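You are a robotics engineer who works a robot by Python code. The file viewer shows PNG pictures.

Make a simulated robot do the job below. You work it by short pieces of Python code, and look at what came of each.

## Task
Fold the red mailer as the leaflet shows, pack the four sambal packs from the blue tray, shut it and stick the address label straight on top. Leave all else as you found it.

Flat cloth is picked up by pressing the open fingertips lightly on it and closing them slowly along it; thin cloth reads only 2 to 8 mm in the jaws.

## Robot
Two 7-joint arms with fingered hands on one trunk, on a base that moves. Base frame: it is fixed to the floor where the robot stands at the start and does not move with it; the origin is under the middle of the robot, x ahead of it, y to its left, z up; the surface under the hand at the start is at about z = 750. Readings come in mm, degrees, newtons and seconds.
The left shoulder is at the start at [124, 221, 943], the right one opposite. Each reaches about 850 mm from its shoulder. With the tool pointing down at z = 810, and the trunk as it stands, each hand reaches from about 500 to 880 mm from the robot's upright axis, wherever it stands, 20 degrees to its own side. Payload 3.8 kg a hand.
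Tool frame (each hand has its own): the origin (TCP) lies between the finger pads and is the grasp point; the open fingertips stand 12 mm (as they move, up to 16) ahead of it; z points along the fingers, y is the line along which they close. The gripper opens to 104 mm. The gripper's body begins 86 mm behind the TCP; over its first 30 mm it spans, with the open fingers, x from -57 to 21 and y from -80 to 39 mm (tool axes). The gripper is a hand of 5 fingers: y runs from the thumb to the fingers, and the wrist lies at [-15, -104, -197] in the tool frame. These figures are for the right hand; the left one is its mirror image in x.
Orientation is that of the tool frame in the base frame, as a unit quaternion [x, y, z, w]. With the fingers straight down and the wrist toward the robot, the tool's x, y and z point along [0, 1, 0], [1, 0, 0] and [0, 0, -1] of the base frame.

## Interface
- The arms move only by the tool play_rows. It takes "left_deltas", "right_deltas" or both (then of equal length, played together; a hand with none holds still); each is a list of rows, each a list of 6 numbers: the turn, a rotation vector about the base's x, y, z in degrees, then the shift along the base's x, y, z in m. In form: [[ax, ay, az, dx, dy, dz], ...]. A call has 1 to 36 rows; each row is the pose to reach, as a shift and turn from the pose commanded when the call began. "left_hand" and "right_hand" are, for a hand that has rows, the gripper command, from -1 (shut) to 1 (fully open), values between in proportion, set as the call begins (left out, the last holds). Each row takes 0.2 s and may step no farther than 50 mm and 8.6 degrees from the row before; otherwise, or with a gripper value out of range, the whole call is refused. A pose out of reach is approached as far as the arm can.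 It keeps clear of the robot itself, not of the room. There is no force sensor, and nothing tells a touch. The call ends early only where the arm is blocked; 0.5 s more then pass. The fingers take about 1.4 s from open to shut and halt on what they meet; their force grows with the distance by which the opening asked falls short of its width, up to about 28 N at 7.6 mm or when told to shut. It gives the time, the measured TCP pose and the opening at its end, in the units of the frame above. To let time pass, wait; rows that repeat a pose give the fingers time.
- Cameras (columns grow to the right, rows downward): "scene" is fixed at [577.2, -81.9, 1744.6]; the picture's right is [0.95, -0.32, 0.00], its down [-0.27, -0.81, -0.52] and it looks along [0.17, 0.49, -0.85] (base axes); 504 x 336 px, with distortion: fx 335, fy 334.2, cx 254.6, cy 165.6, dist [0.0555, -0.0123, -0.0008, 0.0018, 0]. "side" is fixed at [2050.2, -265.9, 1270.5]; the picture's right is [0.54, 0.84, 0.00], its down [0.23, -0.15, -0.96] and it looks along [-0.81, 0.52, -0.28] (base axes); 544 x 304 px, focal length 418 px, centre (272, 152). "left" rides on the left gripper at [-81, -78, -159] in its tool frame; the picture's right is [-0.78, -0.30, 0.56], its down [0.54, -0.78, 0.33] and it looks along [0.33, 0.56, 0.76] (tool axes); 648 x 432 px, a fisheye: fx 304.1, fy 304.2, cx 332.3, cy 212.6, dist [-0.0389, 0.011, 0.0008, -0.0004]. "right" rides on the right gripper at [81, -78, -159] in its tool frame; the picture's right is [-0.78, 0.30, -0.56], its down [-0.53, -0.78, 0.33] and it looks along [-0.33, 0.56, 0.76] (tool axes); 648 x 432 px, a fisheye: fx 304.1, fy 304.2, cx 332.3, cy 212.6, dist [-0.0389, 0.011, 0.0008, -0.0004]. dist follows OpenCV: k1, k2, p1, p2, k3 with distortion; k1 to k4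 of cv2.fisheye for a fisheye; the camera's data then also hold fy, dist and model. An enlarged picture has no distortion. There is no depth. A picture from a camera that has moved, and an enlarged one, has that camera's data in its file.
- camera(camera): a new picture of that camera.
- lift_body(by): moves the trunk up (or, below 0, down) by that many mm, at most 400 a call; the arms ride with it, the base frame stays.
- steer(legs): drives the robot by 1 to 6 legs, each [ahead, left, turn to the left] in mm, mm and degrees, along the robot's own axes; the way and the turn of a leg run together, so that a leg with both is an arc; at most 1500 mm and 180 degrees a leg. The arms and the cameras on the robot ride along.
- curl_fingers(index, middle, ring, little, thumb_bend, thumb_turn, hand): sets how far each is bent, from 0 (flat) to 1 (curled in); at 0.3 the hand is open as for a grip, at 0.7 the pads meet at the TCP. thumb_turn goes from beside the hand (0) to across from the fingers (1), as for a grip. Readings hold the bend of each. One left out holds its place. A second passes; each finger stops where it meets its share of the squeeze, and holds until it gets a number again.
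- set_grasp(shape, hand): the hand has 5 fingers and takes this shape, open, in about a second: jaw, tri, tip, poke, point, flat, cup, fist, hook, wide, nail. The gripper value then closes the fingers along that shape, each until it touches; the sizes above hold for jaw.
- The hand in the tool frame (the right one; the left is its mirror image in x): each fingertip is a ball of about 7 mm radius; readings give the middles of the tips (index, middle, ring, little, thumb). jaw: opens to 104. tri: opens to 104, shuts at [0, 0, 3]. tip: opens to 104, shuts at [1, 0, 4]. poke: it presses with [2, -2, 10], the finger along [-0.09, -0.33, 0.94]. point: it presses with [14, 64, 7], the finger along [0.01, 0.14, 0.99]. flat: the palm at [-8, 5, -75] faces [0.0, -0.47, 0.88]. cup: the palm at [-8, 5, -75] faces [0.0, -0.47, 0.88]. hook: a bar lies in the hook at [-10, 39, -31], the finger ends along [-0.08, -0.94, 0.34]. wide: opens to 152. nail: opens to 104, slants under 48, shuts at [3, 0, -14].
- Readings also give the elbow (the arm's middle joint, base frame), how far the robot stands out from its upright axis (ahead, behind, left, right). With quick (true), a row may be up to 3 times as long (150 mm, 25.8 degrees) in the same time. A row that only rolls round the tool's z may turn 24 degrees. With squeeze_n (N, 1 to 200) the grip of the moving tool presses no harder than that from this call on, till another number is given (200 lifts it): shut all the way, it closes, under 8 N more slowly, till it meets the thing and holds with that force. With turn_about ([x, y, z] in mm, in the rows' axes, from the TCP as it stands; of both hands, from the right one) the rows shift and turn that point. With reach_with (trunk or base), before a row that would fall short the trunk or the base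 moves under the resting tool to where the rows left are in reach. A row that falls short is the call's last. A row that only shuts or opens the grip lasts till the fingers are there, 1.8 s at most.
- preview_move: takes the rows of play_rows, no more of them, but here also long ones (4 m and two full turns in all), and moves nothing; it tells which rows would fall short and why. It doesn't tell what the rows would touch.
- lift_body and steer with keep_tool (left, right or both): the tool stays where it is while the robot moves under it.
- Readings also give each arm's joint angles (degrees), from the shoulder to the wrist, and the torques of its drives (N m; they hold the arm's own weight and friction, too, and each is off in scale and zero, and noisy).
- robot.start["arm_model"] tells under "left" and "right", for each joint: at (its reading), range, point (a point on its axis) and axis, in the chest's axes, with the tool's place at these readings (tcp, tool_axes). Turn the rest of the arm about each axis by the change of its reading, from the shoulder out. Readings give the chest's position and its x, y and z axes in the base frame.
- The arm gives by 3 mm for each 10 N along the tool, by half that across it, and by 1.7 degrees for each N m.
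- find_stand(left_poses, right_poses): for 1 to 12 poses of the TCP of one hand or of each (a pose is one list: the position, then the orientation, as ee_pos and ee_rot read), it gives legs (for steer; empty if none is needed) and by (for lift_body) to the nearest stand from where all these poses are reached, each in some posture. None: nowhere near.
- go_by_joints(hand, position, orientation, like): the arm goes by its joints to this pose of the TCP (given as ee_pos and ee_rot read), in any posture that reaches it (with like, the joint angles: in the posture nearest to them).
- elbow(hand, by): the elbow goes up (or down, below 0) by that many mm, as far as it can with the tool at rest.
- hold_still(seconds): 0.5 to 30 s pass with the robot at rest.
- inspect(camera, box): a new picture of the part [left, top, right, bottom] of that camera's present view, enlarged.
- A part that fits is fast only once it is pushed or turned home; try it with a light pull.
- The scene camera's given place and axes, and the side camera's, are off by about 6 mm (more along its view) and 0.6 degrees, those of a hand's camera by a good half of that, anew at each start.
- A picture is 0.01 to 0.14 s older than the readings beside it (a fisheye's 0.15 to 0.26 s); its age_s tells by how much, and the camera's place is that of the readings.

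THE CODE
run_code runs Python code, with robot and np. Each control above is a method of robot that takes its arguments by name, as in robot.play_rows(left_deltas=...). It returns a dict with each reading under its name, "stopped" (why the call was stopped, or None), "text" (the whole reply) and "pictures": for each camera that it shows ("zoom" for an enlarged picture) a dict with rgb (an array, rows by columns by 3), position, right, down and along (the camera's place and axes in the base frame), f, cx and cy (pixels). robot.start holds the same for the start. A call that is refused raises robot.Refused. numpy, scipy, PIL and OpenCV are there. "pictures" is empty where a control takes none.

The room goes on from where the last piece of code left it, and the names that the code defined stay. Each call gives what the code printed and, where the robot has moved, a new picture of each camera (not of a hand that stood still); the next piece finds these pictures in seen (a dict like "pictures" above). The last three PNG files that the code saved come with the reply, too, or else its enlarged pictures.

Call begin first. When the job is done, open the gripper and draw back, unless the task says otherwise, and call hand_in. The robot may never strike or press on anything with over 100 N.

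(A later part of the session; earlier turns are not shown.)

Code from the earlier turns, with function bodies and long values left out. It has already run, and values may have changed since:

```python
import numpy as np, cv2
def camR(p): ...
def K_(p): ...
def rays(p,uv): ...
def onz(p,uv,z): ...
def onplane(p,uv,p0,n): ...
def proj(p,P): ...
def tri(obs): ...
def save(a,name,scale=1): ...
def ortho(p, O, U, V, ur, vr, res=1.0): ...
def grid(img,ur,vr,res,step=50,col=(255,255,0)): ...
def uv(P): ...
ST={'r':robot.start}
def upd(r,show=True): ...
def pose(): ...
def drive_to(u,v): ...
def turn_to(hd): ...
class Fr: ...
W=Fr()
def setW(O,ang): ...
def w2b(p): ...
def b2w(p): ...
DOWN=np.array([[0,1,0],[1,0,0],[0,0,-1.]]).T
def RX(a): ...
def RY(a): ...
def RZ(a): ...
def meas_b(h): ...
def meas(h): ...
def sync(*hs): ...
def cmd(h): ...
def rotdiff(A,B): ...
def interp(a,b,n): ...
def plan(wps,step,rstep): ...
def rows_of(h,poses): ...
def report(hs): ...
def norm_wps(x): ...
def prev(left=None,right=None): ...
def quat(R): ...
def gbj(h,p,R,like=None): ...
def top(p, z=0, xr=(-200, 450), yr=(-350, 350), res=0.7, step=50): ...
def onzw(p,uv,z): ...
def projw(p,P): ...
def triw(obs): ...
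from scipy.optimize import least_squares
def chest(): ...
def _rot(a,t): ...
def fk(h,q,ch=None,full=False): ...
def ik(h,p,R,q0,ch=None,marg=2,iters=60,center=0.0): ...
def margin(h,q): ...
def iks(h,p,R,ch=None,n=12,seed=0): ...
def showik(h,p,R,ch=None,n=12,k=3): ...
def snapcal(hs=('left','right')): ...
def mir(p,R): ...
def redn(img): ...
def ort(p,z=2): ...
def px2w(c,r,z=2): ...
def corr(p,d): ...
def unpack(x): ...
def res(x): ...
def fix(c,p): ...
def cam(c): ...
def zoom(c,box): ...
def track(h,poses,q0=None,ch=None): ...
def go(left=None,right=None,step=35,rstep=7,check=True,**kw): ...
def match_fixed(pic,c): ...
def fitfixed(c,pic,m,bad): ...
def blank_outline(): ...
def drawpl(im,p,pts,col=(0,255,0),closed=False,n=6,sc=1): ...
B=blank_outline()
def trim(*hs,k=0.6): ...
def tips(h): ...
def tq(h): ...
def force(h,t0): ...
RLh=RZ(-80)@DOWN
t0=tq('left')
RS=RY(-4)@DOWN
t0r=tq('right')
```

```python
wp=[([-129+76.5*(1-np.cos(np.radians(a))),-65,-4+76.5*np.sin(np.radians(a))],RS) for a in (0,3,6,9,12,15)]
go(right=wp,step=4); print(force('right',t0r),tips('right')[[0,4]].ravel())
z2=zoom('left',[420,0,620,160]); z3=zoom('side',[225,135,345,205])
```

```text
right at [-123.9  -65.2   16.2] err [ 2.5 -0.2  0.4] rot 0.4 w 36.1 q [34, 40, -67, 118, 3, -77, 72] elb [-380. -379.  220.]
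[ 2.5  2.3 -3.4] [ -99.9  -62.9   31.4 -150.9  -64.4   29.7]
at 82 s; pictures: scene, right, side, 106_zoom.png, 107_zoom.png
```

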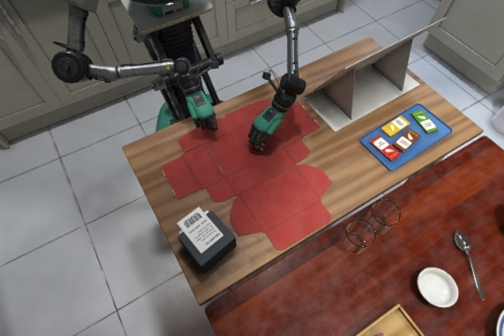

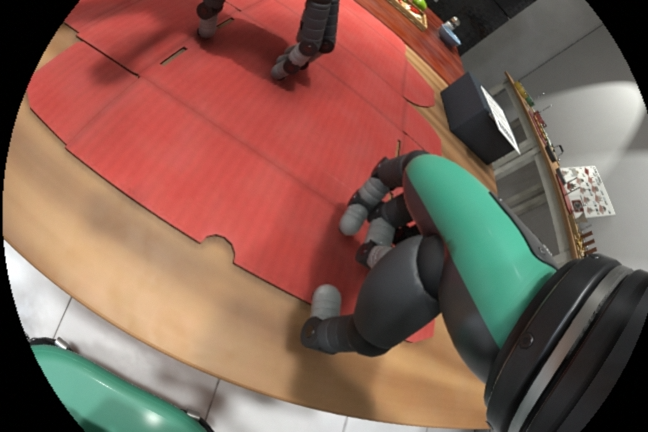

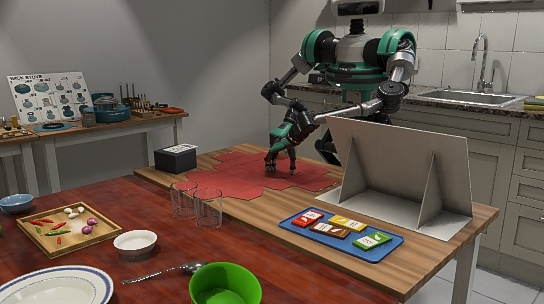

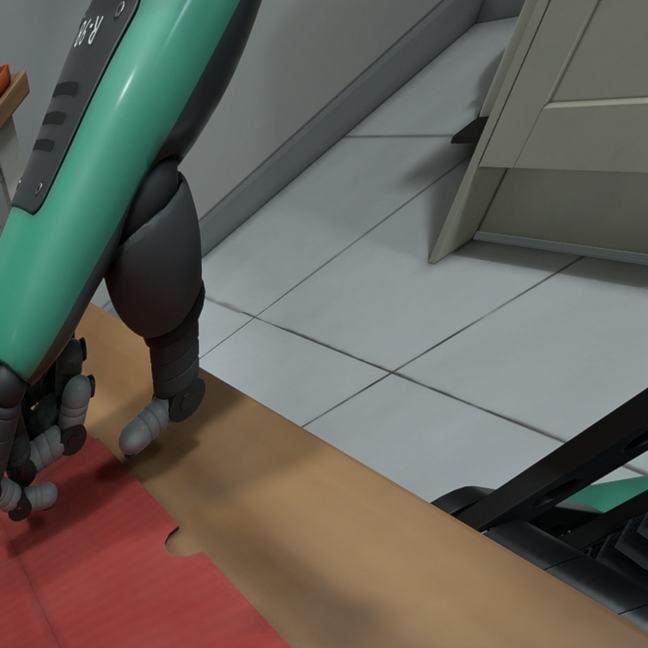

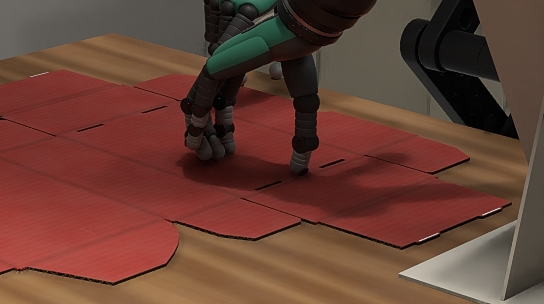

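```python
zs=zoom('scene',[150,85,340,255])
def show_top(p,z=3,xr=(-260,400),yr=(-380,330),res=0.7,outline=None,name='o.png'):
    im=top(p,z=z,xr=xr,yr=yr,res=res)
    if outline is not None:
        q=np.c_[(yr[1]-outline[:,1])/res,(xr[1]-outline[:,0])/res]
        cv2.polylines(im,[np.round(q*16).astype(np.int32)],True,(0,255,0),1,cv2.LINE_AA,4)
    save(im,name); return im
show_top(zs,outline=B);
```

```text
at 82 s; pictures: o.png
```

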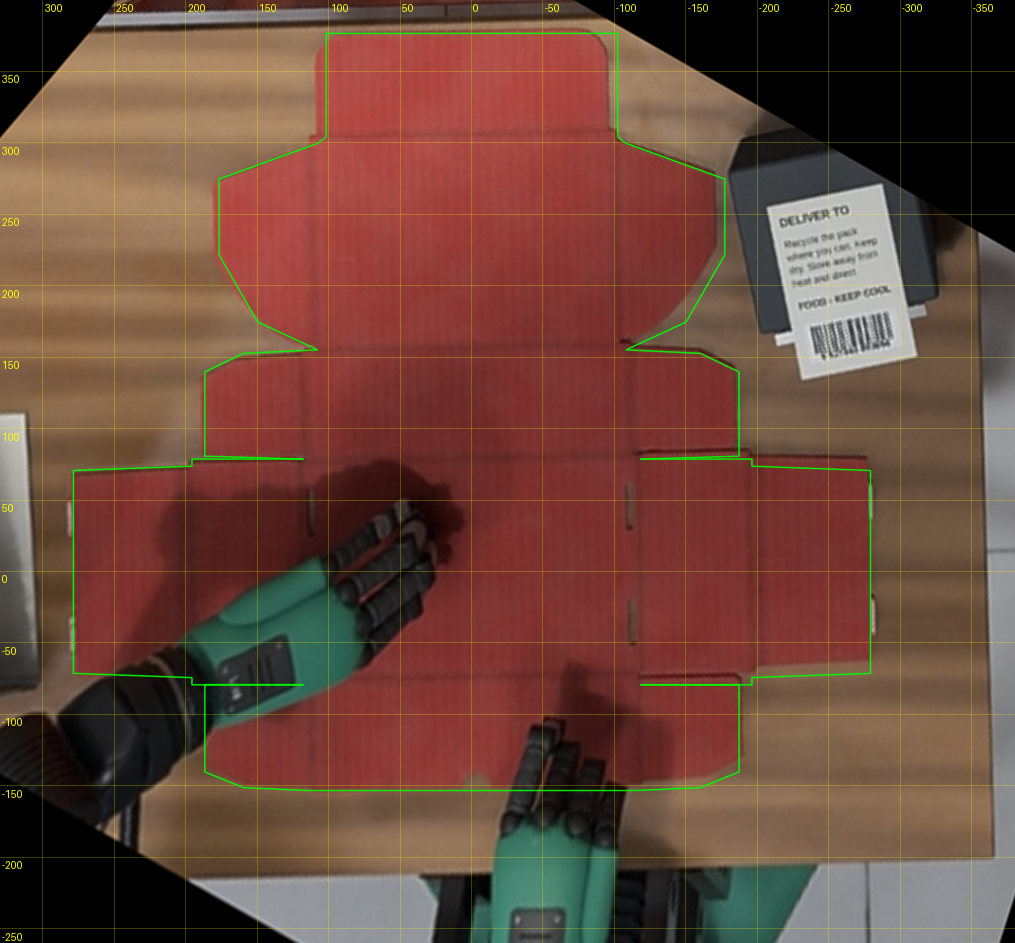

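```python
lib4=r'''
# fold model. local frame: z=0 table, hinge plane at z=HZ
HZ=1.5
def _m(poly): return [(x,-y) for x,y in poly]
PAN={}
PAN['base']=(None,None,None,[(-76.5,-118),(-76.5,118),(76.5,118),(76.5,-118)])
PAN['F']=('base',(-76.5,0),(0,1,0),[(-76.5,-115.5),(-153,-115.5),(-153,-11),(-143,0),(-153,11),(-153,115.5),(-76.5,115.5)])
PAN['B']=('base',(76.5,0),(0,-1,0),[(76.5,-115.5),(155.5,-115.5),(155.5,115.5),(76.5,115.5)])
PAN['lid']=('B',(155.5,0),(0,-1,0),[(155.5,-107.5),(304.5,-107.5),(304.5,107.5),(155.5,107.5)])
PAN['T']=('lid',(304.5,0),(0,-1,0),[(304.5,-102),(358,-102),(372,-96),(377,-82),(377,82),(372,96),(358,102),(304.5,102)])
for n,s in (('L',1),('R',-1)):
    f=(lambda p:p) if s>0 else _m
    PAN['FE'+n]=('F',(0,s*115.5),(s,0,0),f([(-80,115.5),(-151,115.5),(-149,162),(-137,187),(-80,187)]))
    PAN['BE'+n]=('B',(0,s*115.5),(s,0,0),f([(81,115.5),(153,115.5),(151,162),(139,187),(81,187)]))
    PAN['W'+n]=('lid',(0,s*107.5),(s,0,0),f([(157,107.5),(162,124),(172,139),(196,161),(222,177),(275,177),(299,107.5)]))
    PAN['S'+n]=('base',(0,s*118),(s,0,0),f([(-78.5,118),(-78.5,196),(78.5,196),(78.5,118)]))
    PAN['P'+n]=('S'+n,(0,s*196),(s,0,0),f([(-74,196),(-74,204),(74,204),(74,196)]))
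    PAN['I'+n]=('P'+n,(0,s*204),(s,0,0),f([(-74,204),(-71,279),(-52,279),(-52,283),(-29,283),(-29,279),(29,279),(29,283),(52,283),(52,279),(71,279),(74,204)]))
def panT(n,st):
    if n=='base':
        R=RZ(st.get('yaw',0))@RY(st.get('pitch',0))@RX(st.get('roll',0)); return R,np.array([st.get('x',0),st.get('y',0),st.get('z',0)],float)
    par,h,ax,_=PAN[n]; R,t=panT(par,st); Ri=_rot(np.array(ax,float),np.radians(st.get(n,0))); h=np.array([h[0],h[1],HZ])
    return R@Ri,t+R@(h-Ri@h)
def panP(n,st,pts=None,z=HZ):
    R,t=panT(n,st); P=np.array(PAN[n][3] if pts is None else pts,float).reshape(-1,2)
    return np.c_[P,np.full(len(P),z)]@R.T+t
def overlay(p,st,sc=1,names=None,col=(0,255,0),gain=1.0):
    im=np.ascontiguousarray(np.clip(p['rgb']*float(gain),0,255).astype(np.uint8))
    if sc!=1: im=cv2.resize(im,None,fx=sc,fy=sc,interpolation=cv2.INTER_CUBIC)
    for n in names or PAN:
        P=panP(n,st); c=(w2b(P)-p['position'])@np.array(p['along'])
        if p.get('model')!='fisheye' and c.min()<20: continue
        drawpl(im,p,P,col,True,sc=sc)
    return im
def fitpts(st,free,obs,prior=None):
    # obs: (pic,panel,(x,y),(u,v))
    def r_(x):
        s=dict(st); s.update(zip(free,x))
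        return np.concatenate([(projw(p,panP(n,s,[xy]))[0]-np.array(uv_)) for p,n,xy,uv_ in obs]+[(x-x0)*0.01])
    x0=np.array([st.get(k,0) for k in free],float); so=least_squares(r_,x0)
    s=dict(st); s.update(zip(free,[round(float(v),1) for v in so.x])); print({k:s[k] for k in free},'res',np.abs(so.fun[:-len(free)]).max().round(1)); return s
def redmask(p):
    f=cv2.GaussianBlur(p['rgb'].astype(np.float32),(0,0),0.7)+1; s=(f[...,0]-f[...,1])/(f[...,0]+f[...,1]); b=(f[...,2]-f[...,1])/(f[...,0])
    red=(s>0.3)&(b>-0.07); wood=(s<0.24)&(s>0.06)&(b<-0.12)
    return red,wood
def render(p,st,ss=1):
    H,Wd=p['rgb'].shape[:2]; im=np.zeros((H,Wd),np.uint8)
    for n in PAN:
        P=panP(n,st); P=np.vstack([P,P[:1]]); P=np.vstack([np.linspace(a,b,5 if p.get('model') else 2)[:-1] for a,b in zip(P[:-1],P[1:])])
        q=projw(p,P); cv2.fillPoly(im,[np.round(np.clip(q,-3000,3000)*16).astype(np.int32)],255,cv2.LINE_AA,4)
    return im.astype(np.float32)/255
def fitsil(st,free,pics,step=None,rounds=(8,4,2,1,0.5,0.25)):
    ms=[redmask(p) for p in pics]
    def cost(s):
        c=0
        for p,(red,wood) in zip(pics,ms):
            r=render(p,s); c+=(1-r)[red].sum()+r[wood].sum()
        return c
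    s=dict(st); best=cost(s)
    for d in rounds:
        for it in range(6):
            imp=False
            for k in free:
                dd=d*(0.3 if k in('yaw','pitch','roll') else 1)
                for sg in (1,-1):
                    t=dict(s); t[k]=s.get(k,0)+sg*dd; c=cost(t)
                    if c<best: best,s,imp=c,t,True; break
            if not imp: break
    print({k:round(s.get(k,0),1) for k in free},'cost',round(float(best))); return s
'''
open('lib4.py','w').write(lib4); exec(lib4)
W0=(W.O.copy(),W.ang)
go(left=([10,75,70],RLh),right=([-124,-65,70],RS),quiet=True); trim()
go(left=([20,110,110],RZ(-40)@DOWN),right=([20,-110,110],RZ(40)@DOWN),quiet=True)
upd(robot.set_grasp(shape='jaw',hand='right'))
r=upd(robot.steer(legs=[[-130,0,0]])); sync(); print(b2w([*pose()[:2],0]),pose()[2],r['stands out']); report(['left','right'])
zs=zoom('scene',[150,85,340,255])
S=fitsil(dict(x=2,y=0,yaw=1.2),['x','y','yaw'],[zs]); save(overlay(zs,S,2),'o.png')
```

```text
[-684.5   -0.6 -758.5] -77.3 [647.0, 366.0, 465.0, 478.0]
left at [-114.4  104.9  109.9] err [0. 0. 0.] rot 0.0 w 63.5 q [69, 41, -74, 90, 66, -51, 7] elb [-433.  398.  329.]
right at [-114.6 -113.5  110.9] err [0. 0. 0.] rot 0.0 w 96.4 q [58, 42, -59, 92, 62, -57, 2] elb [-445. -392.  299.]
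{'x': 1, 'y': 1, 'yaw': 1.2} cost 959
at 88 s; pictures: scene, right, left, side, o.png
```

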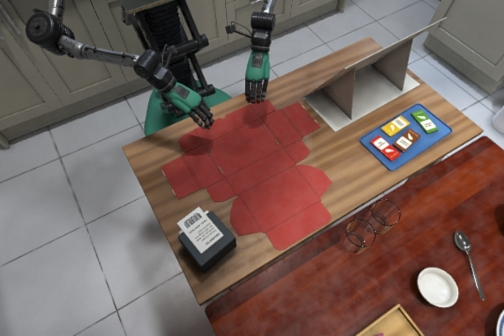

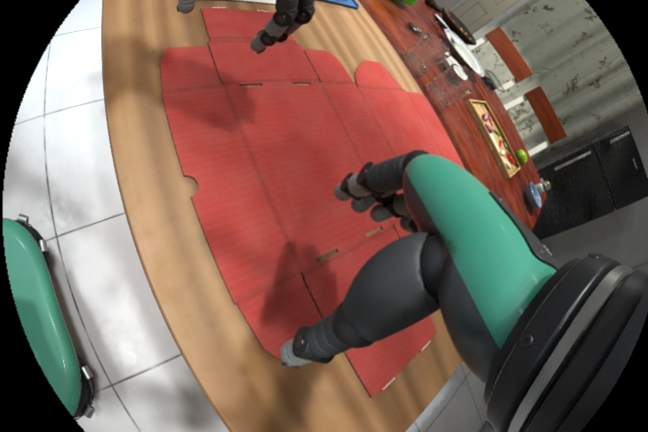

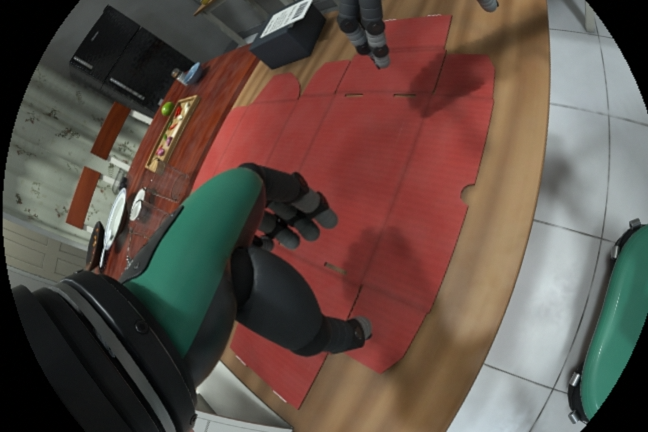

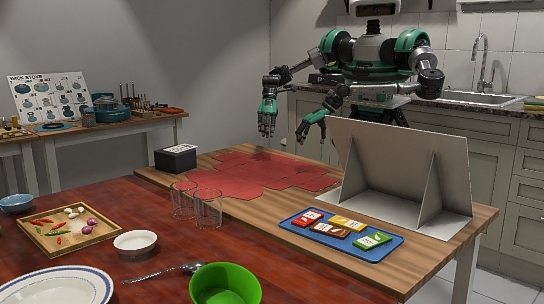

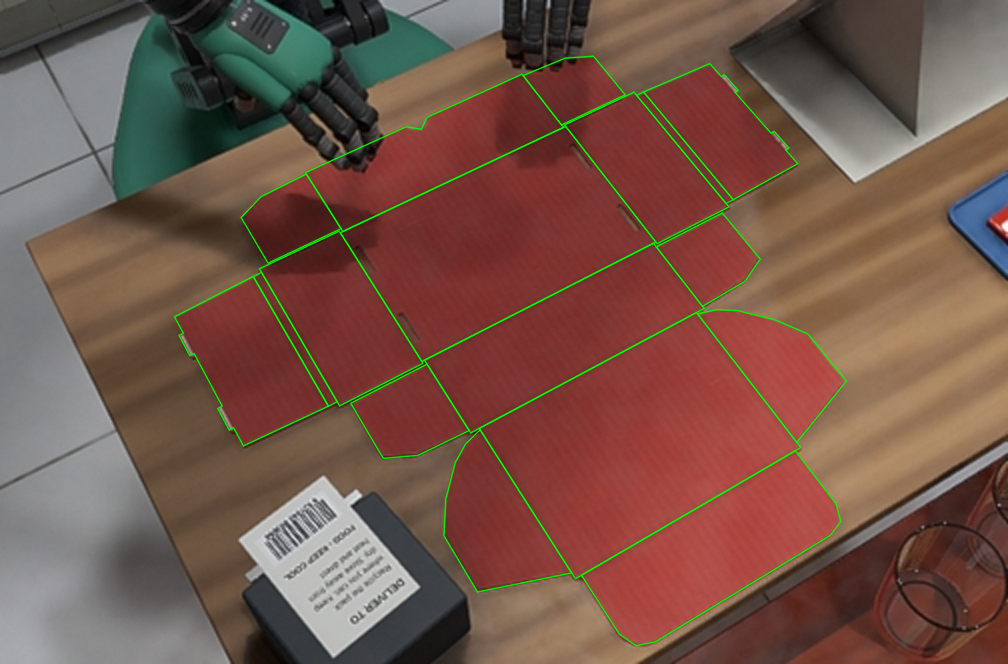

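```python
setW(w2b([1,1,0]),W.ang+1.2); W0=(W.O.copy(),W.ang); S=dict(x=0,y=0,yaw=0)
Ra=RZ(25)@DOWN
go(right=([15,-115,60],Ra),left=mir([15,-115,60],Ra),lh=0.0,rh=0.0,hold=2); trim()
go(right=([15,-115,24],Ra),left=mir([15,-115,24],Ra),step=15,hold=1); trim(k=0.5)
T0={h:tq(h) for h in ('left','right')}
def descend(targets,zs_,fmax=5):
    done={}
    for z in zs_:
        a={h:([p[0],p[1],done.get(h,z)],R) for h,(p,R) in targets.items()}
        go(quiet=True,check=False,step=5,**a)
        for h in targets:
            f=force(h,T0[h]); print(h,a[h][0][2],meas(h)[0],f)
            if h not in done and f[2]>fmax: done[h]=z
        if len(done)==len(targets): break
    return done
d=descend({'right':([15,-115],Ra),'left':([15,115],mir([0,0,0],Ra)[1])},(19,17,15,13,11,9),6); print(d)
```

```text
left at [ 14.9 114.9  63.2] err [-0.1 -0.1  3.2] rot 0.2 w 51.8 q [72, 15, -71, 41, 66, -44, 0] elb [-378.  282.  322.]
right at [  15.2 -116.    57.5] err [ 0.2 -1.  -2.5] rot 0.1 w 51.3 q [68, 15, -58, 41, 59, -47, -7] elb [-389. -259.  307.]
left at [ 14.7 114.4  20.6] err [-0.3 -0.6 -3.4] rot 0.2 w 51.8 q [70, 10, -69, 31, 68, -40, -7] elb [-378.  258.  312.]
right at [  14.3 -114.6   25.4] err [-0.7  0.4  1.4] rot 0.1 w 51.5 q [66, 12, -57, 33, 61, -43, -12] elb [-387. -240.  301.]
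right 19 [  15.7 -115.    18.6] [-1.  -0.1  0.4]
left 19 [ 15.5 115.8  18.9] [ 0.4 -0.  -0.1]
right 17 [  15.6 -114.6   17.3] [-0.3 -0.1  0.1]
left 17 [ 15.  116.2  16.8] [-0.1  0.6  1.5]
right 15 [  17.3 -114.4   16. ] [-0.6 -0.3  2. ]
left 15 [ 15.5 116.4  17.1] [0.2 0.3 3.4]
right 13 [  16.2 -115.    16.9] [ 1.9 -0.2  3.5]
left 13 [ 15.6 116.6  17.2] [0.4 1.1 7.6]
right 11 [  16.5 -114.7   16.7] [1.3 0.3 6.1]
left 13 [ 15.4 116.5  17.3] [1.5 0.4 6.6]
{'left': 13, 'right': 11}
at 97 s; pictures: scene, right, left, side
```

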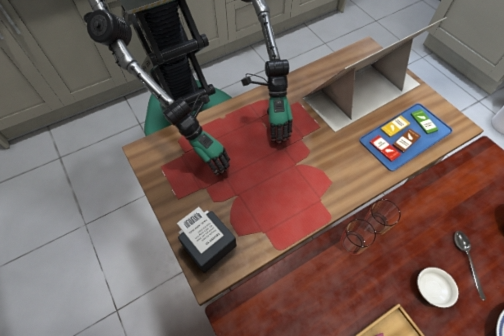

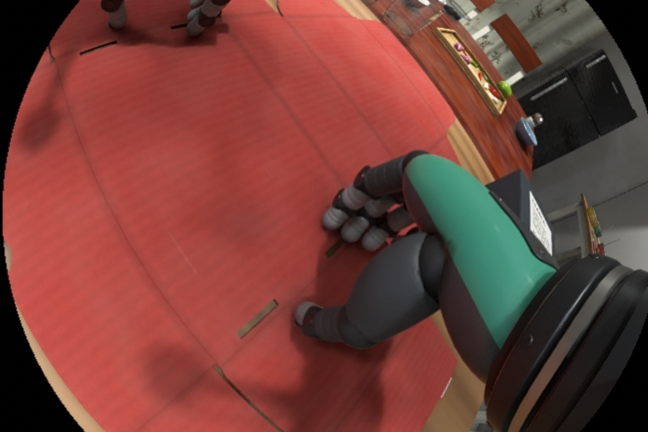

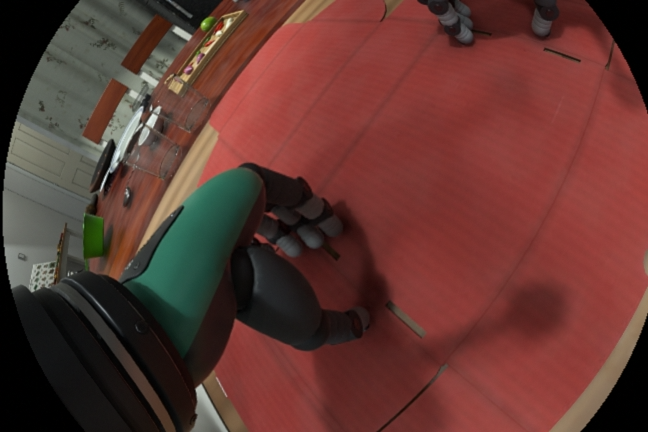

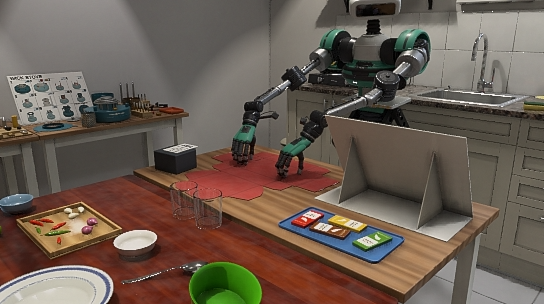

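```python
def shift(d,hs=('left','right'),**kw):
    return go(**{h:(cmd(h)[0]+np.array(d,float),None) for h in hs},**kw)
shift([-60,0,0],step=10)
zs=zoom('scene',[130,65,340,255])
S=fitsil(dict(x=-55,y=0,yaw=0),['x','y','yaw'],[zs]); save(overlay(zs,S,2),'o.png')
```

```text
left at [-44.3 115.4  16.8] err [0.7 0.4 3.8] rot 0.2 w 52.2 q [65, 26, -76, 63, 55, -42, 17] elb [-406.  338.  295.]
right at [ -41.5 -113.4   16.1] err [3.5 1.6 5.1] rot 0.1 w 52.7 q [58, 26, -62, 63, 52, -46, 7] elb [-423. -313.  272.]
{'x': -3, 'y': -1, 'yaw': 0.9} cost 821
at 99 s; pictures: scene, right, left, side, o.png
```

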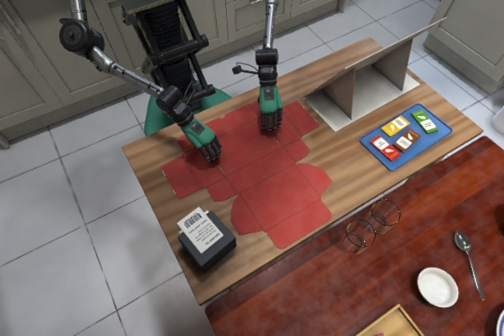

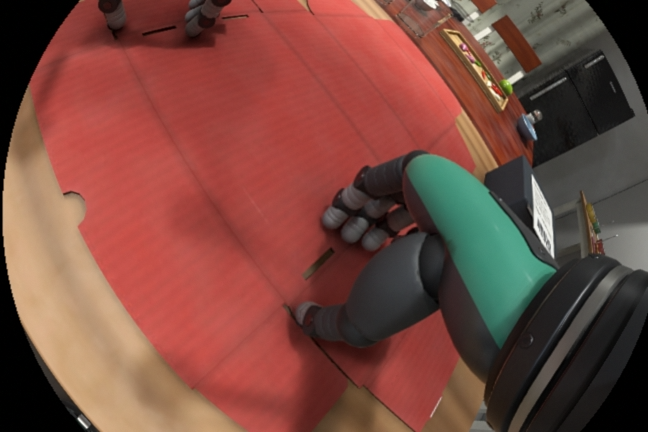

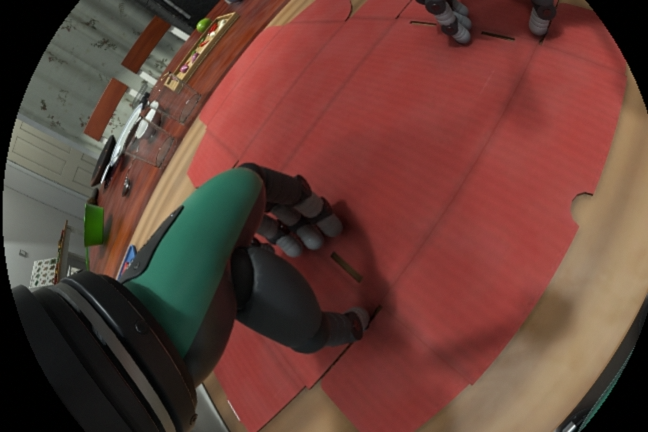

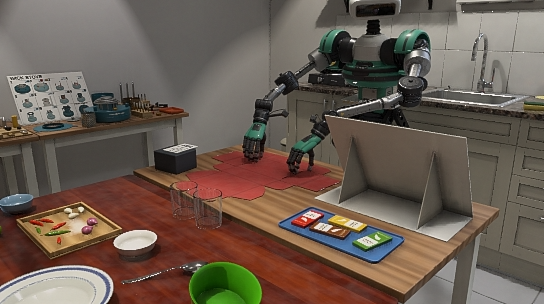

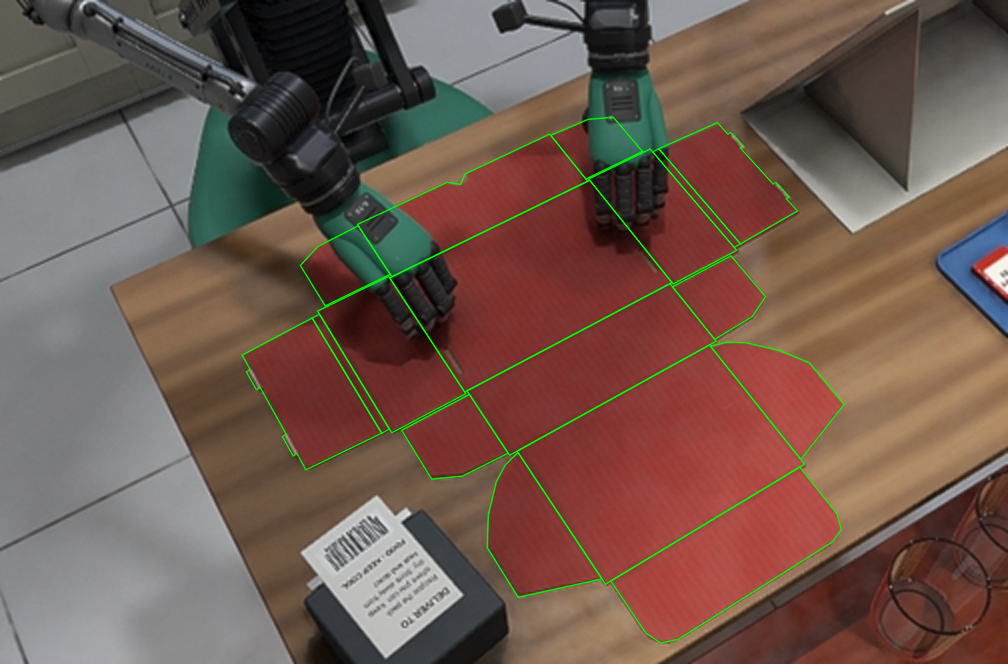

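```python
go(right=([-60,-115,130],Ra),left=([-60,150,130],RZ(-60)@RY(-25)@DOWN),quiet=True); trim()
FM={}
for b,tb,tt in ((0,0,0),(0.1,0.3,0),(0.2,0.6,0),(0.3,0.3,0.5),(0.4,0,0.5),(0.5,0,1),(0.6,0.15,1),(0.8,0.0,0.25),(1.0,0.3,0.25)):
    r=upd(robot.curl_fingers(index=b,middle=b,ring=b,little=b,thumb_bend=tb,thumb_turn=tt,hand='right'))
    FM[(b,tb,tt)]=np.array(r['right_fingertips']); print((b,tb,tt),r['right_fingertips'],r['right_bend'])
r=upd(robot.curl_fingers(index=.15,middle=.15,ring=.15,little=.15,thumb_bend=0.1,thumb_turn=0.2,hand='right')); print(r['right_fingertips'])
```

```text
(0, 0, 0) [[9.7, 81.2, -11.2], [-10.6, 90.2, -8.8], [-31.6, 87.1, -16.0], [-51.8, 71.5, -31.0], [57.1, -75.8, -21.1]] [0.13, 0.12, 0.1, 0.09, 0.02, 0.61]
(0.1, 0.3, 0) [[8.7, 84.1, -12.3], [-11.5, 93.1, -7.0], [-31.9, 87.1, -14.3], [-48.9, 70.9, -30.0], [101.7, -39.8, -56.3]] [0.1, 0.1, 0.1, 0.09, 0.35, 0.2]
(0.2, 0.6, 0) [[6.2, 73.4, -3.8], [-10.9, 76.3, 0.3], [-29.7, 73.1, -5.5], [-47.0, 64.3, -24.0], [99.1, -0.1, -69.1]] [0.2, 0.2, 0.2, 0.19, 0.34, 0.14]
(0.3, 0.3, 0.5) [[6.3, 56.8, 3.0], [-11.0, 60.4, 3.9], [-28.4, 59.4, -0.1], [-43.3, 55.8, -17.9], [74.0, -54.6, -23.3]] [0.31, 0.3, 0.3, 0.31, 0.29, 0.47]
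(0.4, 0, 0.5) [[6.6, 59.1, 3.2], [-10.5, 46.7, 4.5], [-28.0, 46.7, -0.2], [-41.8, 46.4, -13.7], [71.9, -69.7, -28.9]] [0.29, 0.4, 0.4, 0.41, 0.09, 0.48]
(0.5, 0, 1) [[5.6, 50.0, 4.4], [-10.6, 34.2, 4.5], [-27.0, 34.0, 0.2], [-42.5, 37.7, -12.3], [6.7, -75.5, -6.0]] [0.34, 0.49, 0.5, 0.49, 0.07, 0.93]
(0.6, 0.15, 1) [[6.5, 27.6, 5.7], [-11.6, 20.3, 4.0], [-27.9, 21.5, -0.3], [-43.4, 23.4, -11.8], [0.9, -70.7, -3.1]] [0.52, 0.6, 0.6, 0.59, 0.18, 0.96]
(0.8, 0.0, 0.25) [[5.4, -9.9, -10.4], [-10.7, -9.6, -16.1], [-24.5, -11.2, -18.8], [-36.0, -7.6, -26.9], [59.8, -74.8, -22.0]] [0.78, 0.8, 0.8, 0.79, 0.07, 0.61]
(1.0, 0.3, 0.25) [[3.7, -18.3, -31.6], [-10.5, -18.2, -44.2], [-23.2, -21.5, -47.1], [-31.7, -18.8, -54.9], [96.1, -44.6, -47.0]] [0.88, 0.93, 0.92, 0.93, 0.34, 0.25]
[[5.7, 20.1, -1.7], [-10.0, 13.7, -6.3], [-26.3, 9.5, -9.8], [-40.9, 4.2, -23.3], [99.2, -54.1, -60.0]]
at 114 s; pictures: scene, right, left, side
```

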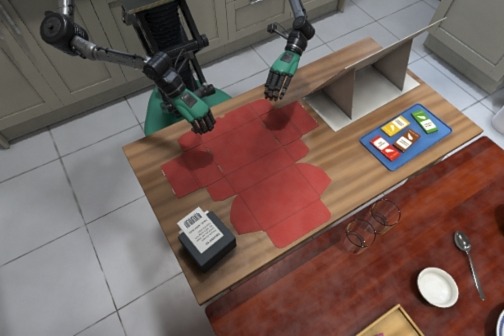

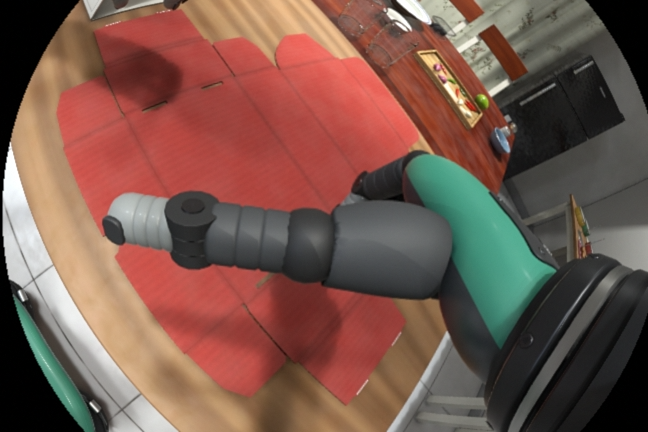

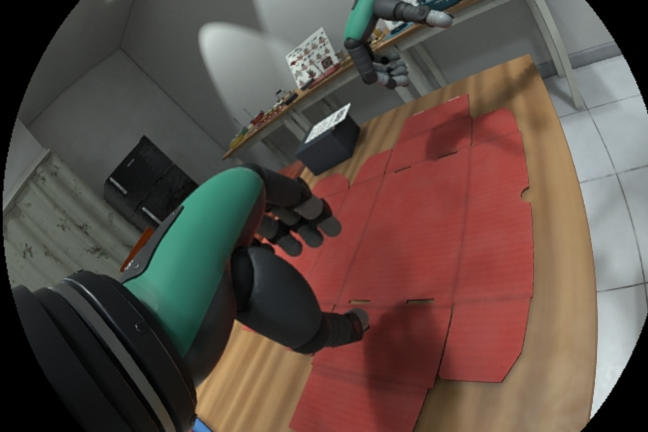

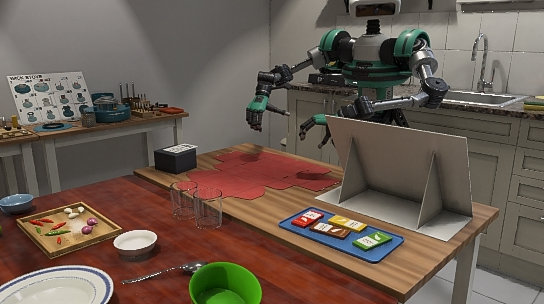

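```python
def grasp(h,shape,wait=0.6):
    r=upd(robot.set_grasp(shape=shape,hand=h))
    if wait: r=upd(robot.hold_still(seconds=wait))
    print(h,shape,r[h+'_fingertips'],r[h+'_bend'])
def curl(h,wait=0.6,**kw):
    r=upd(robot.curl_fingers(hand=h,**kw))
    if wait: r=upd(robot.hold_still(seconds=wait))
    print(h,r[h+'_fingertips'],r[h+'_bend'])
for h in ('right','left'):
    grasp(h,'flat',1.0)
    curl(h,index=.13,middle=.13,ring=.16,little=.13)
```

```text
right flat [[13.0, 96.4, -25.0], [-10.8, 105.9, -20.4], [-33.3, 97.8, -23.7], [-55.7, 76.1, -35.8], [40.7, 57.3, -47.1]] [0.0, 0.0, 0.0, 0.0, 0.32, 0.0]
right [[8.8, 81.7, -10.6], [-11.7, 88.5, -4.8], [-29.2, 79.0, -8.2], [-50.6, 67.9, -28.1], [40.7, 57.3, -47.1]] [0.13, 0.13, 0.16, 0.13, 0.33, 0.05]
left flat [[-11.5, 93.6, -21.7], [10.2, 106.3, -19.3], [32.9, 97.3, -22.5], [54.7, 76.1, -35.2], [-41.4, 56.1, -46.7]] [0.01, 0.0, 0.01, 0.0, 0.32, 0.0]
left [[-9.9, 81.7, -10.1], [10.7, 86.7, -5.7], [29.8, 78.2, -7.6], [51.6, 68.3, -27.0], [-39.4, 57.7, -46.6]] [0.12, 0.13, 0.16, 0.14, 0.34, 0.06]
at 121 s; pictures: scene, right, left, side
```

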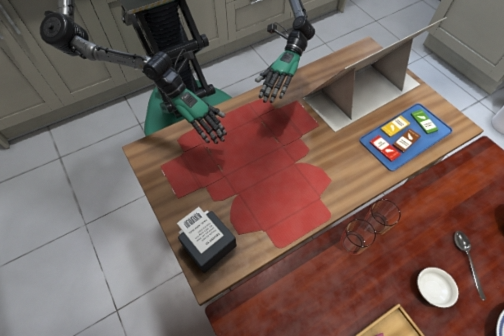

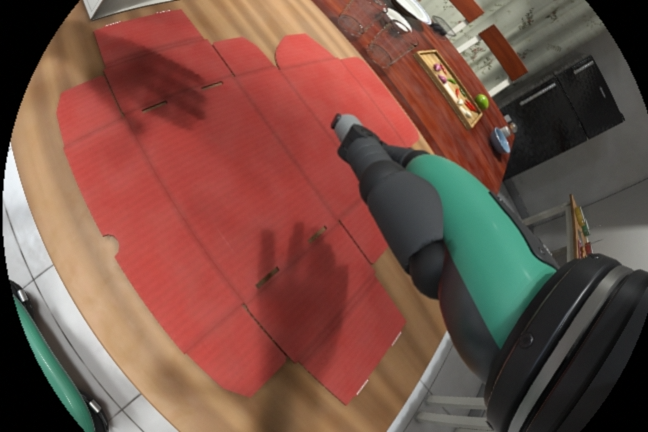

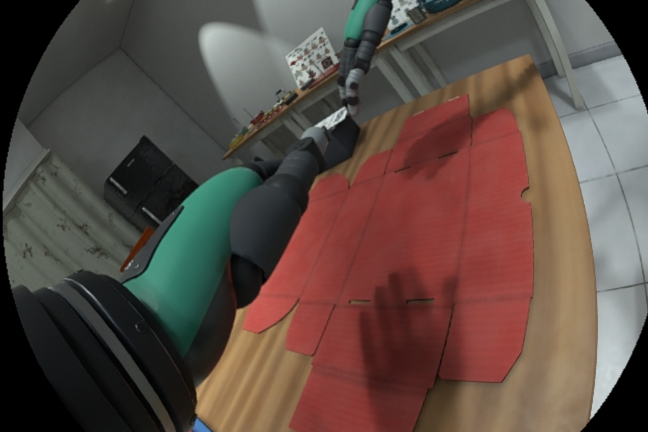

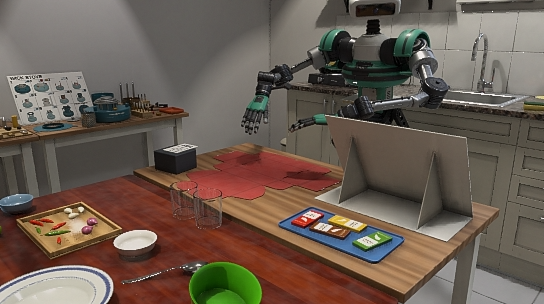

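```python
def tp(h,pt):
    pt=np.array(pt,float).copy()
    if h=='left': pt[0]*=-1
    return pt
def at(h,pt,target,R): return (np.array(target,float)-R@tp(h,pt),R)
def mR(R): return mir([0,0,0],R)[1]
MID=[-11,87.5,-5]
Ra=RZ(15)@DOWN
go(right=at('right',MID,[35,-130,45],Ra),left=at('left',MID,[35,130,45],mR(Ra)),hold=1,quiet=True); trim()
go(right=at('right',MID,[35,-130,20],Ra),left=at('left',MID,[35,130,20],mR(Ra)),step=15,hold=1,quiet=True); trim(k=0.5)
T0={h:tq(h) for h in ('left','right')}
def press(hs,fmax=6,dz=2,n=10,first=0,verbose=True):
    done=set()
    for k in range(n):
        go(quiet=True,check=False,step=6,**{h:(cmd(h)[0]-[0,0,dz+(first if k==0 else 0)],None) for h in hs if h not in done})
        for h in hs:
            if h in done: continue
            f=force(h,T0[h])
            if f[2]>fmax: done.add(h)
            if verbose or h in done: print(h,'cmd z %.1f'%cmd(h)[0][2],'meas %.1f'%meas(h)[0][2],'tips z',tips(h)[:,2],'f',f)
        if len(done)==len(hs): break
    return done
press(('left','right'),5,dz=2.5,first=4)
shift([-40,0,0],step=10)
zs=zoom('scene',[130,65,340,255])
S=fitsil(dict(x=-25,y=0,yaw=0),['x','y','yaw'],[zs]); save(overlay(zs,S,2),'o.png')
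```

```text
left cmd z 8.6 meas 9.8 tips z [20.1 15.7 17.6 36.9 56.5] f [-2.5  1.2  1.2]
right cmd z 8.2 meas 7.7 tips z [18.3 12.5 15.9 35.8 54.8] f [ 0.5  0.4 -0.8]
left cmd z 6.1 meas 8.1 tips z [18.4 14.  15.9 35.2 54.8] f [-1.8  0.9  1.2]
right cmd z 5.7 meas 5.7 tips z [16.3 10.5 13.9 33.8 52.8] f [-2.1 -0.5  1.4]
left cmd z 3.6 meas 6.1 tips z [16.4 12.  13.9 33.2 52.8] f [-1.6  0.9  1.6]
right cmd z 3.2 meas 5.0 tips z [15.8 10.  13.4 33.3 52.2] f [1.5 0.9 0.5]
left cmd z 1.1 meas 4.7 tips z [15.5 10.9 12.9 32.2 51.8] f [-1.3  0.2  3.4]
right cmd z 0.7 meas 4.4 tips z [15.8 10.1 13.4 33.2 52.1] f [0.6 0.5 4.2]
left cmd z -1.4 meas 1.5 tips z [12.7  8.7 10.2 29.5 48.9] f [-3.2  1.2  6.2]
right cmd z -1.8 meas 3.4 tips z [15.3  8.2 12.9 32.6 51.4] f [1.1 1.1 6.6]
left at [-91.5 141.6   1.1] err [ 1.3 -0.2  2.5] rot 0.8 w 38.5 q [60, 36, -77, 80, 38, -45, 42] elb [-437.  384.  287.]
right at [ -91.3 -141.6    4.1] err [1.2 0.7 5.9] rot 1.2 w 39.4 q [50, 37, -61, 81, 37, -48, 30] elb [-460. -359.  260.]
{'x': -23.2, 'y': -0.5, 'yaw': 0.6} cost 728
at 129 s; pictures: scene, right, left, side, o.png
```

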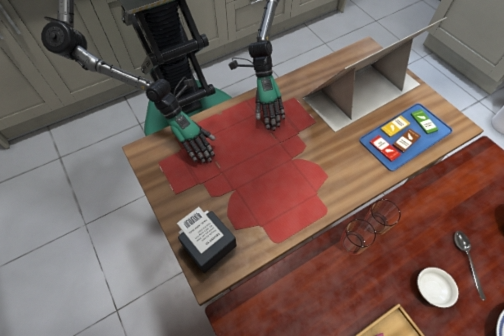

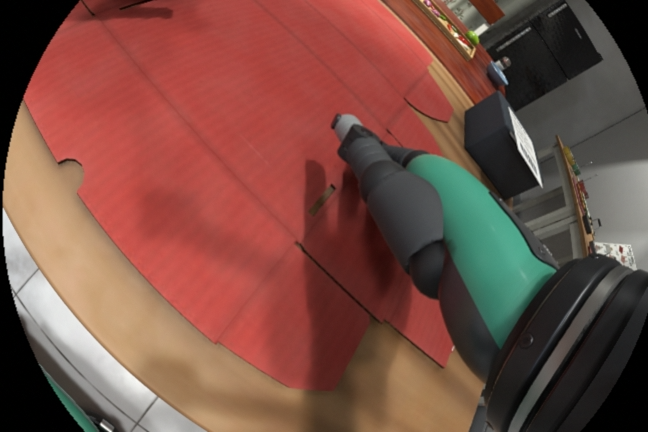

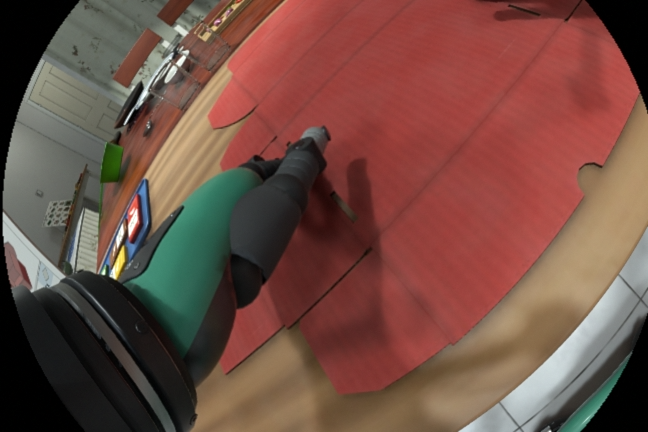

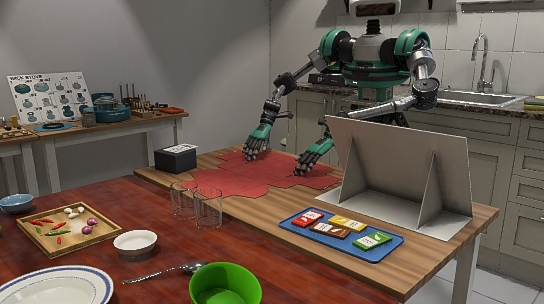

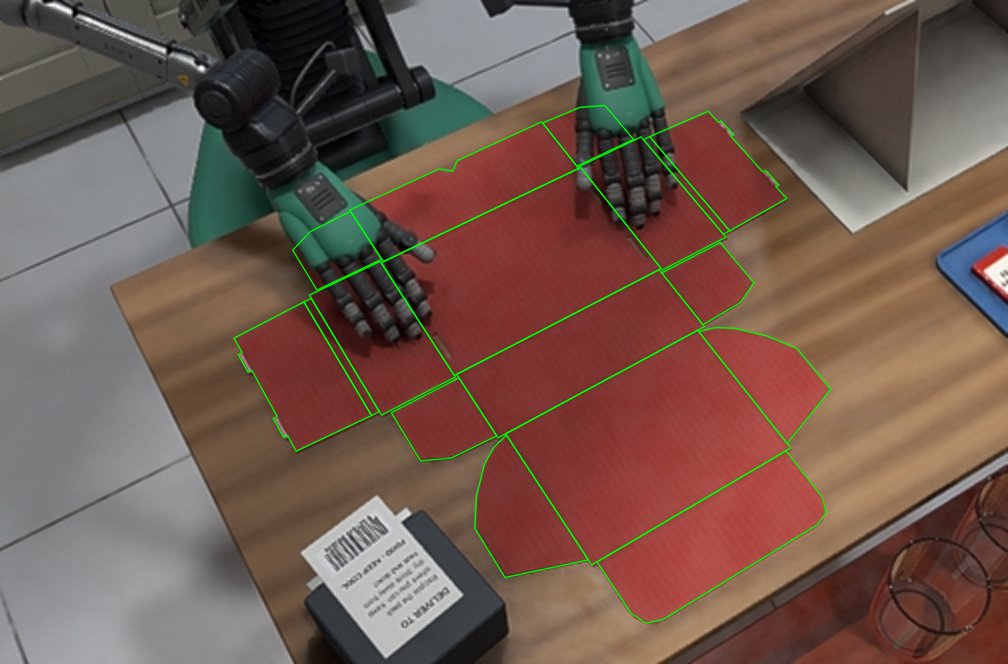

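```python
print(force('left',T0['left']),force('right',T0['right']),tips('left')[1],tips('right')[1])
shift([-40,0,-1],step=10)
print(force('left',T0['left']),force('right',T0['right']),tips('left')[1],tips('right')[1])
zs=zoom('scene',[130,55,340,255])
S=fitsil(dict(x=-50,y=0,yaw=0),['x','y','yaw'],[zs]); save(overlay(zs,S,1),'o.png')
```

```text
[ 4.3 -1.1  5. ] [5.  2.3 6.8] [ -3.3 128.4   8.6] [  -2.7 -130.9    9.1]
left at [-133.8  140.1    1.9] err [-1.  -1.6  4.3] rot 1.2 w 38.5 q [58, 42, -78, 91, 33, -47, 48] elb [-454.  407.  287.]
right at [-130.7 -144.9    0.7] err [ 1.9 -2.6  3.5] rot 1.1 w 39.4 q [45, 42, -61, 91, 33, -50, 36] elb [-488. -383.  258.]
[ 4.4 -4.4  6. ] [3.9 0.1 6. ] [-46.2 130.    9.2] [ -40.7 -129.8    9.4]
{'x': -41.5, 'y': 0.2, 'yaw': 1.1} cost 739
at 131 s; pictures: scene, right, left, side, o.png
```

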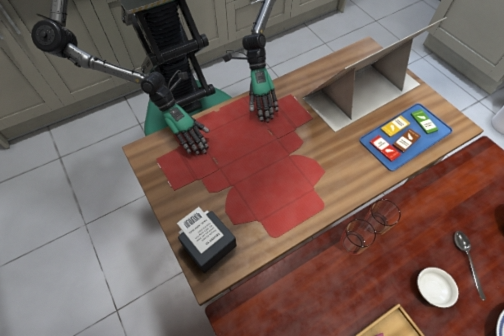

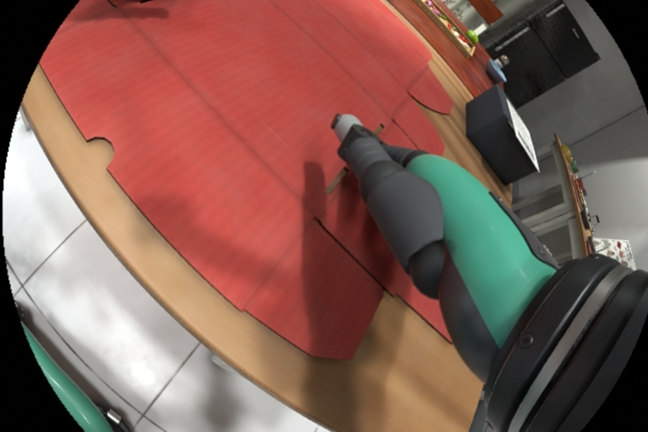

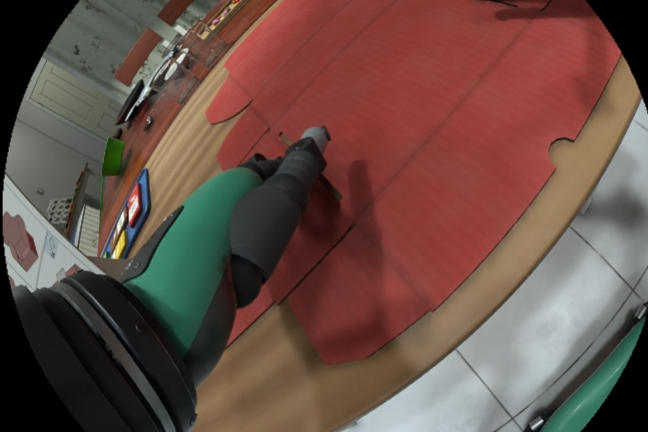

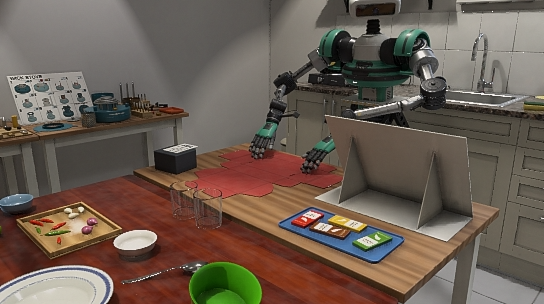

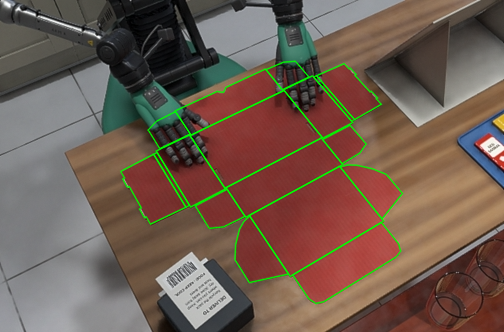

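```python
shift([0,0,35],quiet=True)
Ra=RZ(12)@RY(8)@DOWN
go(right=at('right',MID,[62,-226,42],Ra),left=at('left',MID,[58,226,42],mR(Ra)),hold=1,quiet=True); trim()
go(right=at('right',MID,[62,-226,18],Ra),left=at('left',MID,[58,226,18],mR(Ra)),step=15,hold=1,quiet=True); trim(k=0.5)
T0={h:tq(h) for h in ('left','right')}
press(('left','right'),2.2,dz=2,first=5)
print(tips('left')[:3],tips('right')[:3])
```

```text
left cmd z 18.6 meas 18.9 tips z [17.7 11.6 15.6 36.2 57.2] f [-1.1  0.5  0.6]
right cmd z 19.1 meas 20.4 tips z [19.4 13.4 17.2 38.6 59. ] f [-3.  -0.4  1.5]
left cmd z 16.6 meas 17.7 tips z [16.5 10.4 14.4 35.  56. ] f [-0.5 -0.   0.9]
right cmd z 17.1 meas 17.4 tips z [16.4 10.4 14.2 35.6 56. ] f [-2.1 -0.1  1. ]
left cmd z 14.6 meas 14.8 tips z [13.6  7.5 11.5 32.1 53.1] f [-0.3  0.3  1.2]
right cmd z 15.1 meas 15.6 tips z [14.7  8.8 12.6 34.  54.3] f [-1.3 -0.2  1.4]
left cmd z 12.6 meas 13.2 tips z [12.3  6.2 10.3 30.9 51.6] f [-2.4  0.6  4.1]
right cmd z 13.1 meas 13.9 tips z [13.2  6.6 11.1 32.4 52.7] f [0.2 0.2 2.1]
right cmd z 11.1 meas 11.6 tips z [10.9  8.7  8.8 30.1 50.4] f [-1.2 -0.9  0.4]
right cmd z 9.1 meas 12.8 tips z [13.3  5.9 11.1 32.4 52.4] f [3.  0.3 6. ]
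[[ 48.4 208.2  11.7]
 [ 58.3 226.7   5.8]
 [ 53.  247.9   9.7]] [[  55.9 -205.8   13.3]
 [  65.1 -224.1    5.9]
 [  61.5 -243.8   11.1]]
at 139 s; pictures: scene, right, left, side
```

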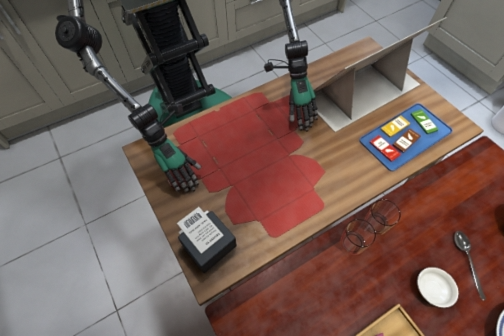

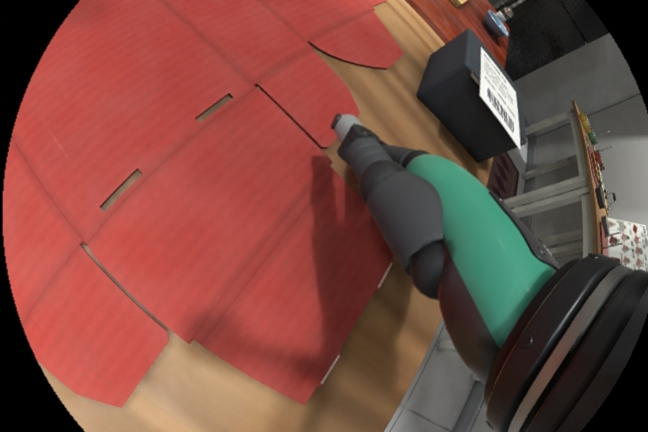

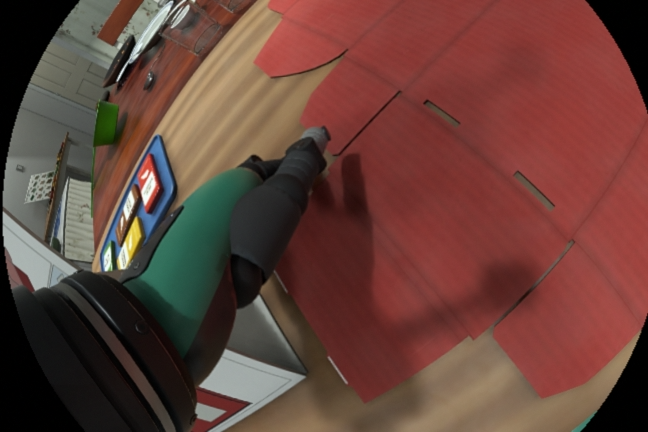

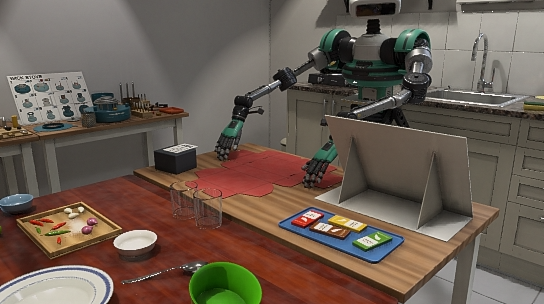

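```python
pl,pr=cmd('left')[0],cmd('right')[0]
tl,tr=tips('left')[1],tips('right')[1]
go(left=[(pl+[40-tl[0],0,0],None),(pl+[-10-tl[0],-8,0],None),(pl+[-80-tl[0],-38,0],None)],right=[(pr+[40-tr[0],0,1],None),(pr+[-10-tr[0],-8,1],None),(pr+[-80-tr[0],-38,1],None)],step=10)
print(tips('left')[1],tips('right')[1])
zs=zoom('scene',[115,50,325,240])
S=fitsil(dict(x=-155,y=-25,yaw=0),['x','y','yaw'],[zs]); save(overlay(zs,S,2),'o.png')
```

```text
left at [-167.7  195.4   15.9] err [ 0.9 -1.7  3.3] rot 0.6 w 38.9 q [58, 50, -77, 97, 44, -54, 44] elb [-475.  442.  307.]
right at [-168.1 -268.5   13.7] err [2.3 3.5 3.6] rot 0.9 w 39.4 q [44, 58, -58, 94, 52, -50, 24] elb [-528. -441.  300.]
[-77.3 189.3  10. ] [ -81.7 -266.7    6.8]
{'x': -152.2, 'y': -9, 'yaw': -2.5} cost 421
at 143 s; pictures: scene, right, left, side, o.png
```

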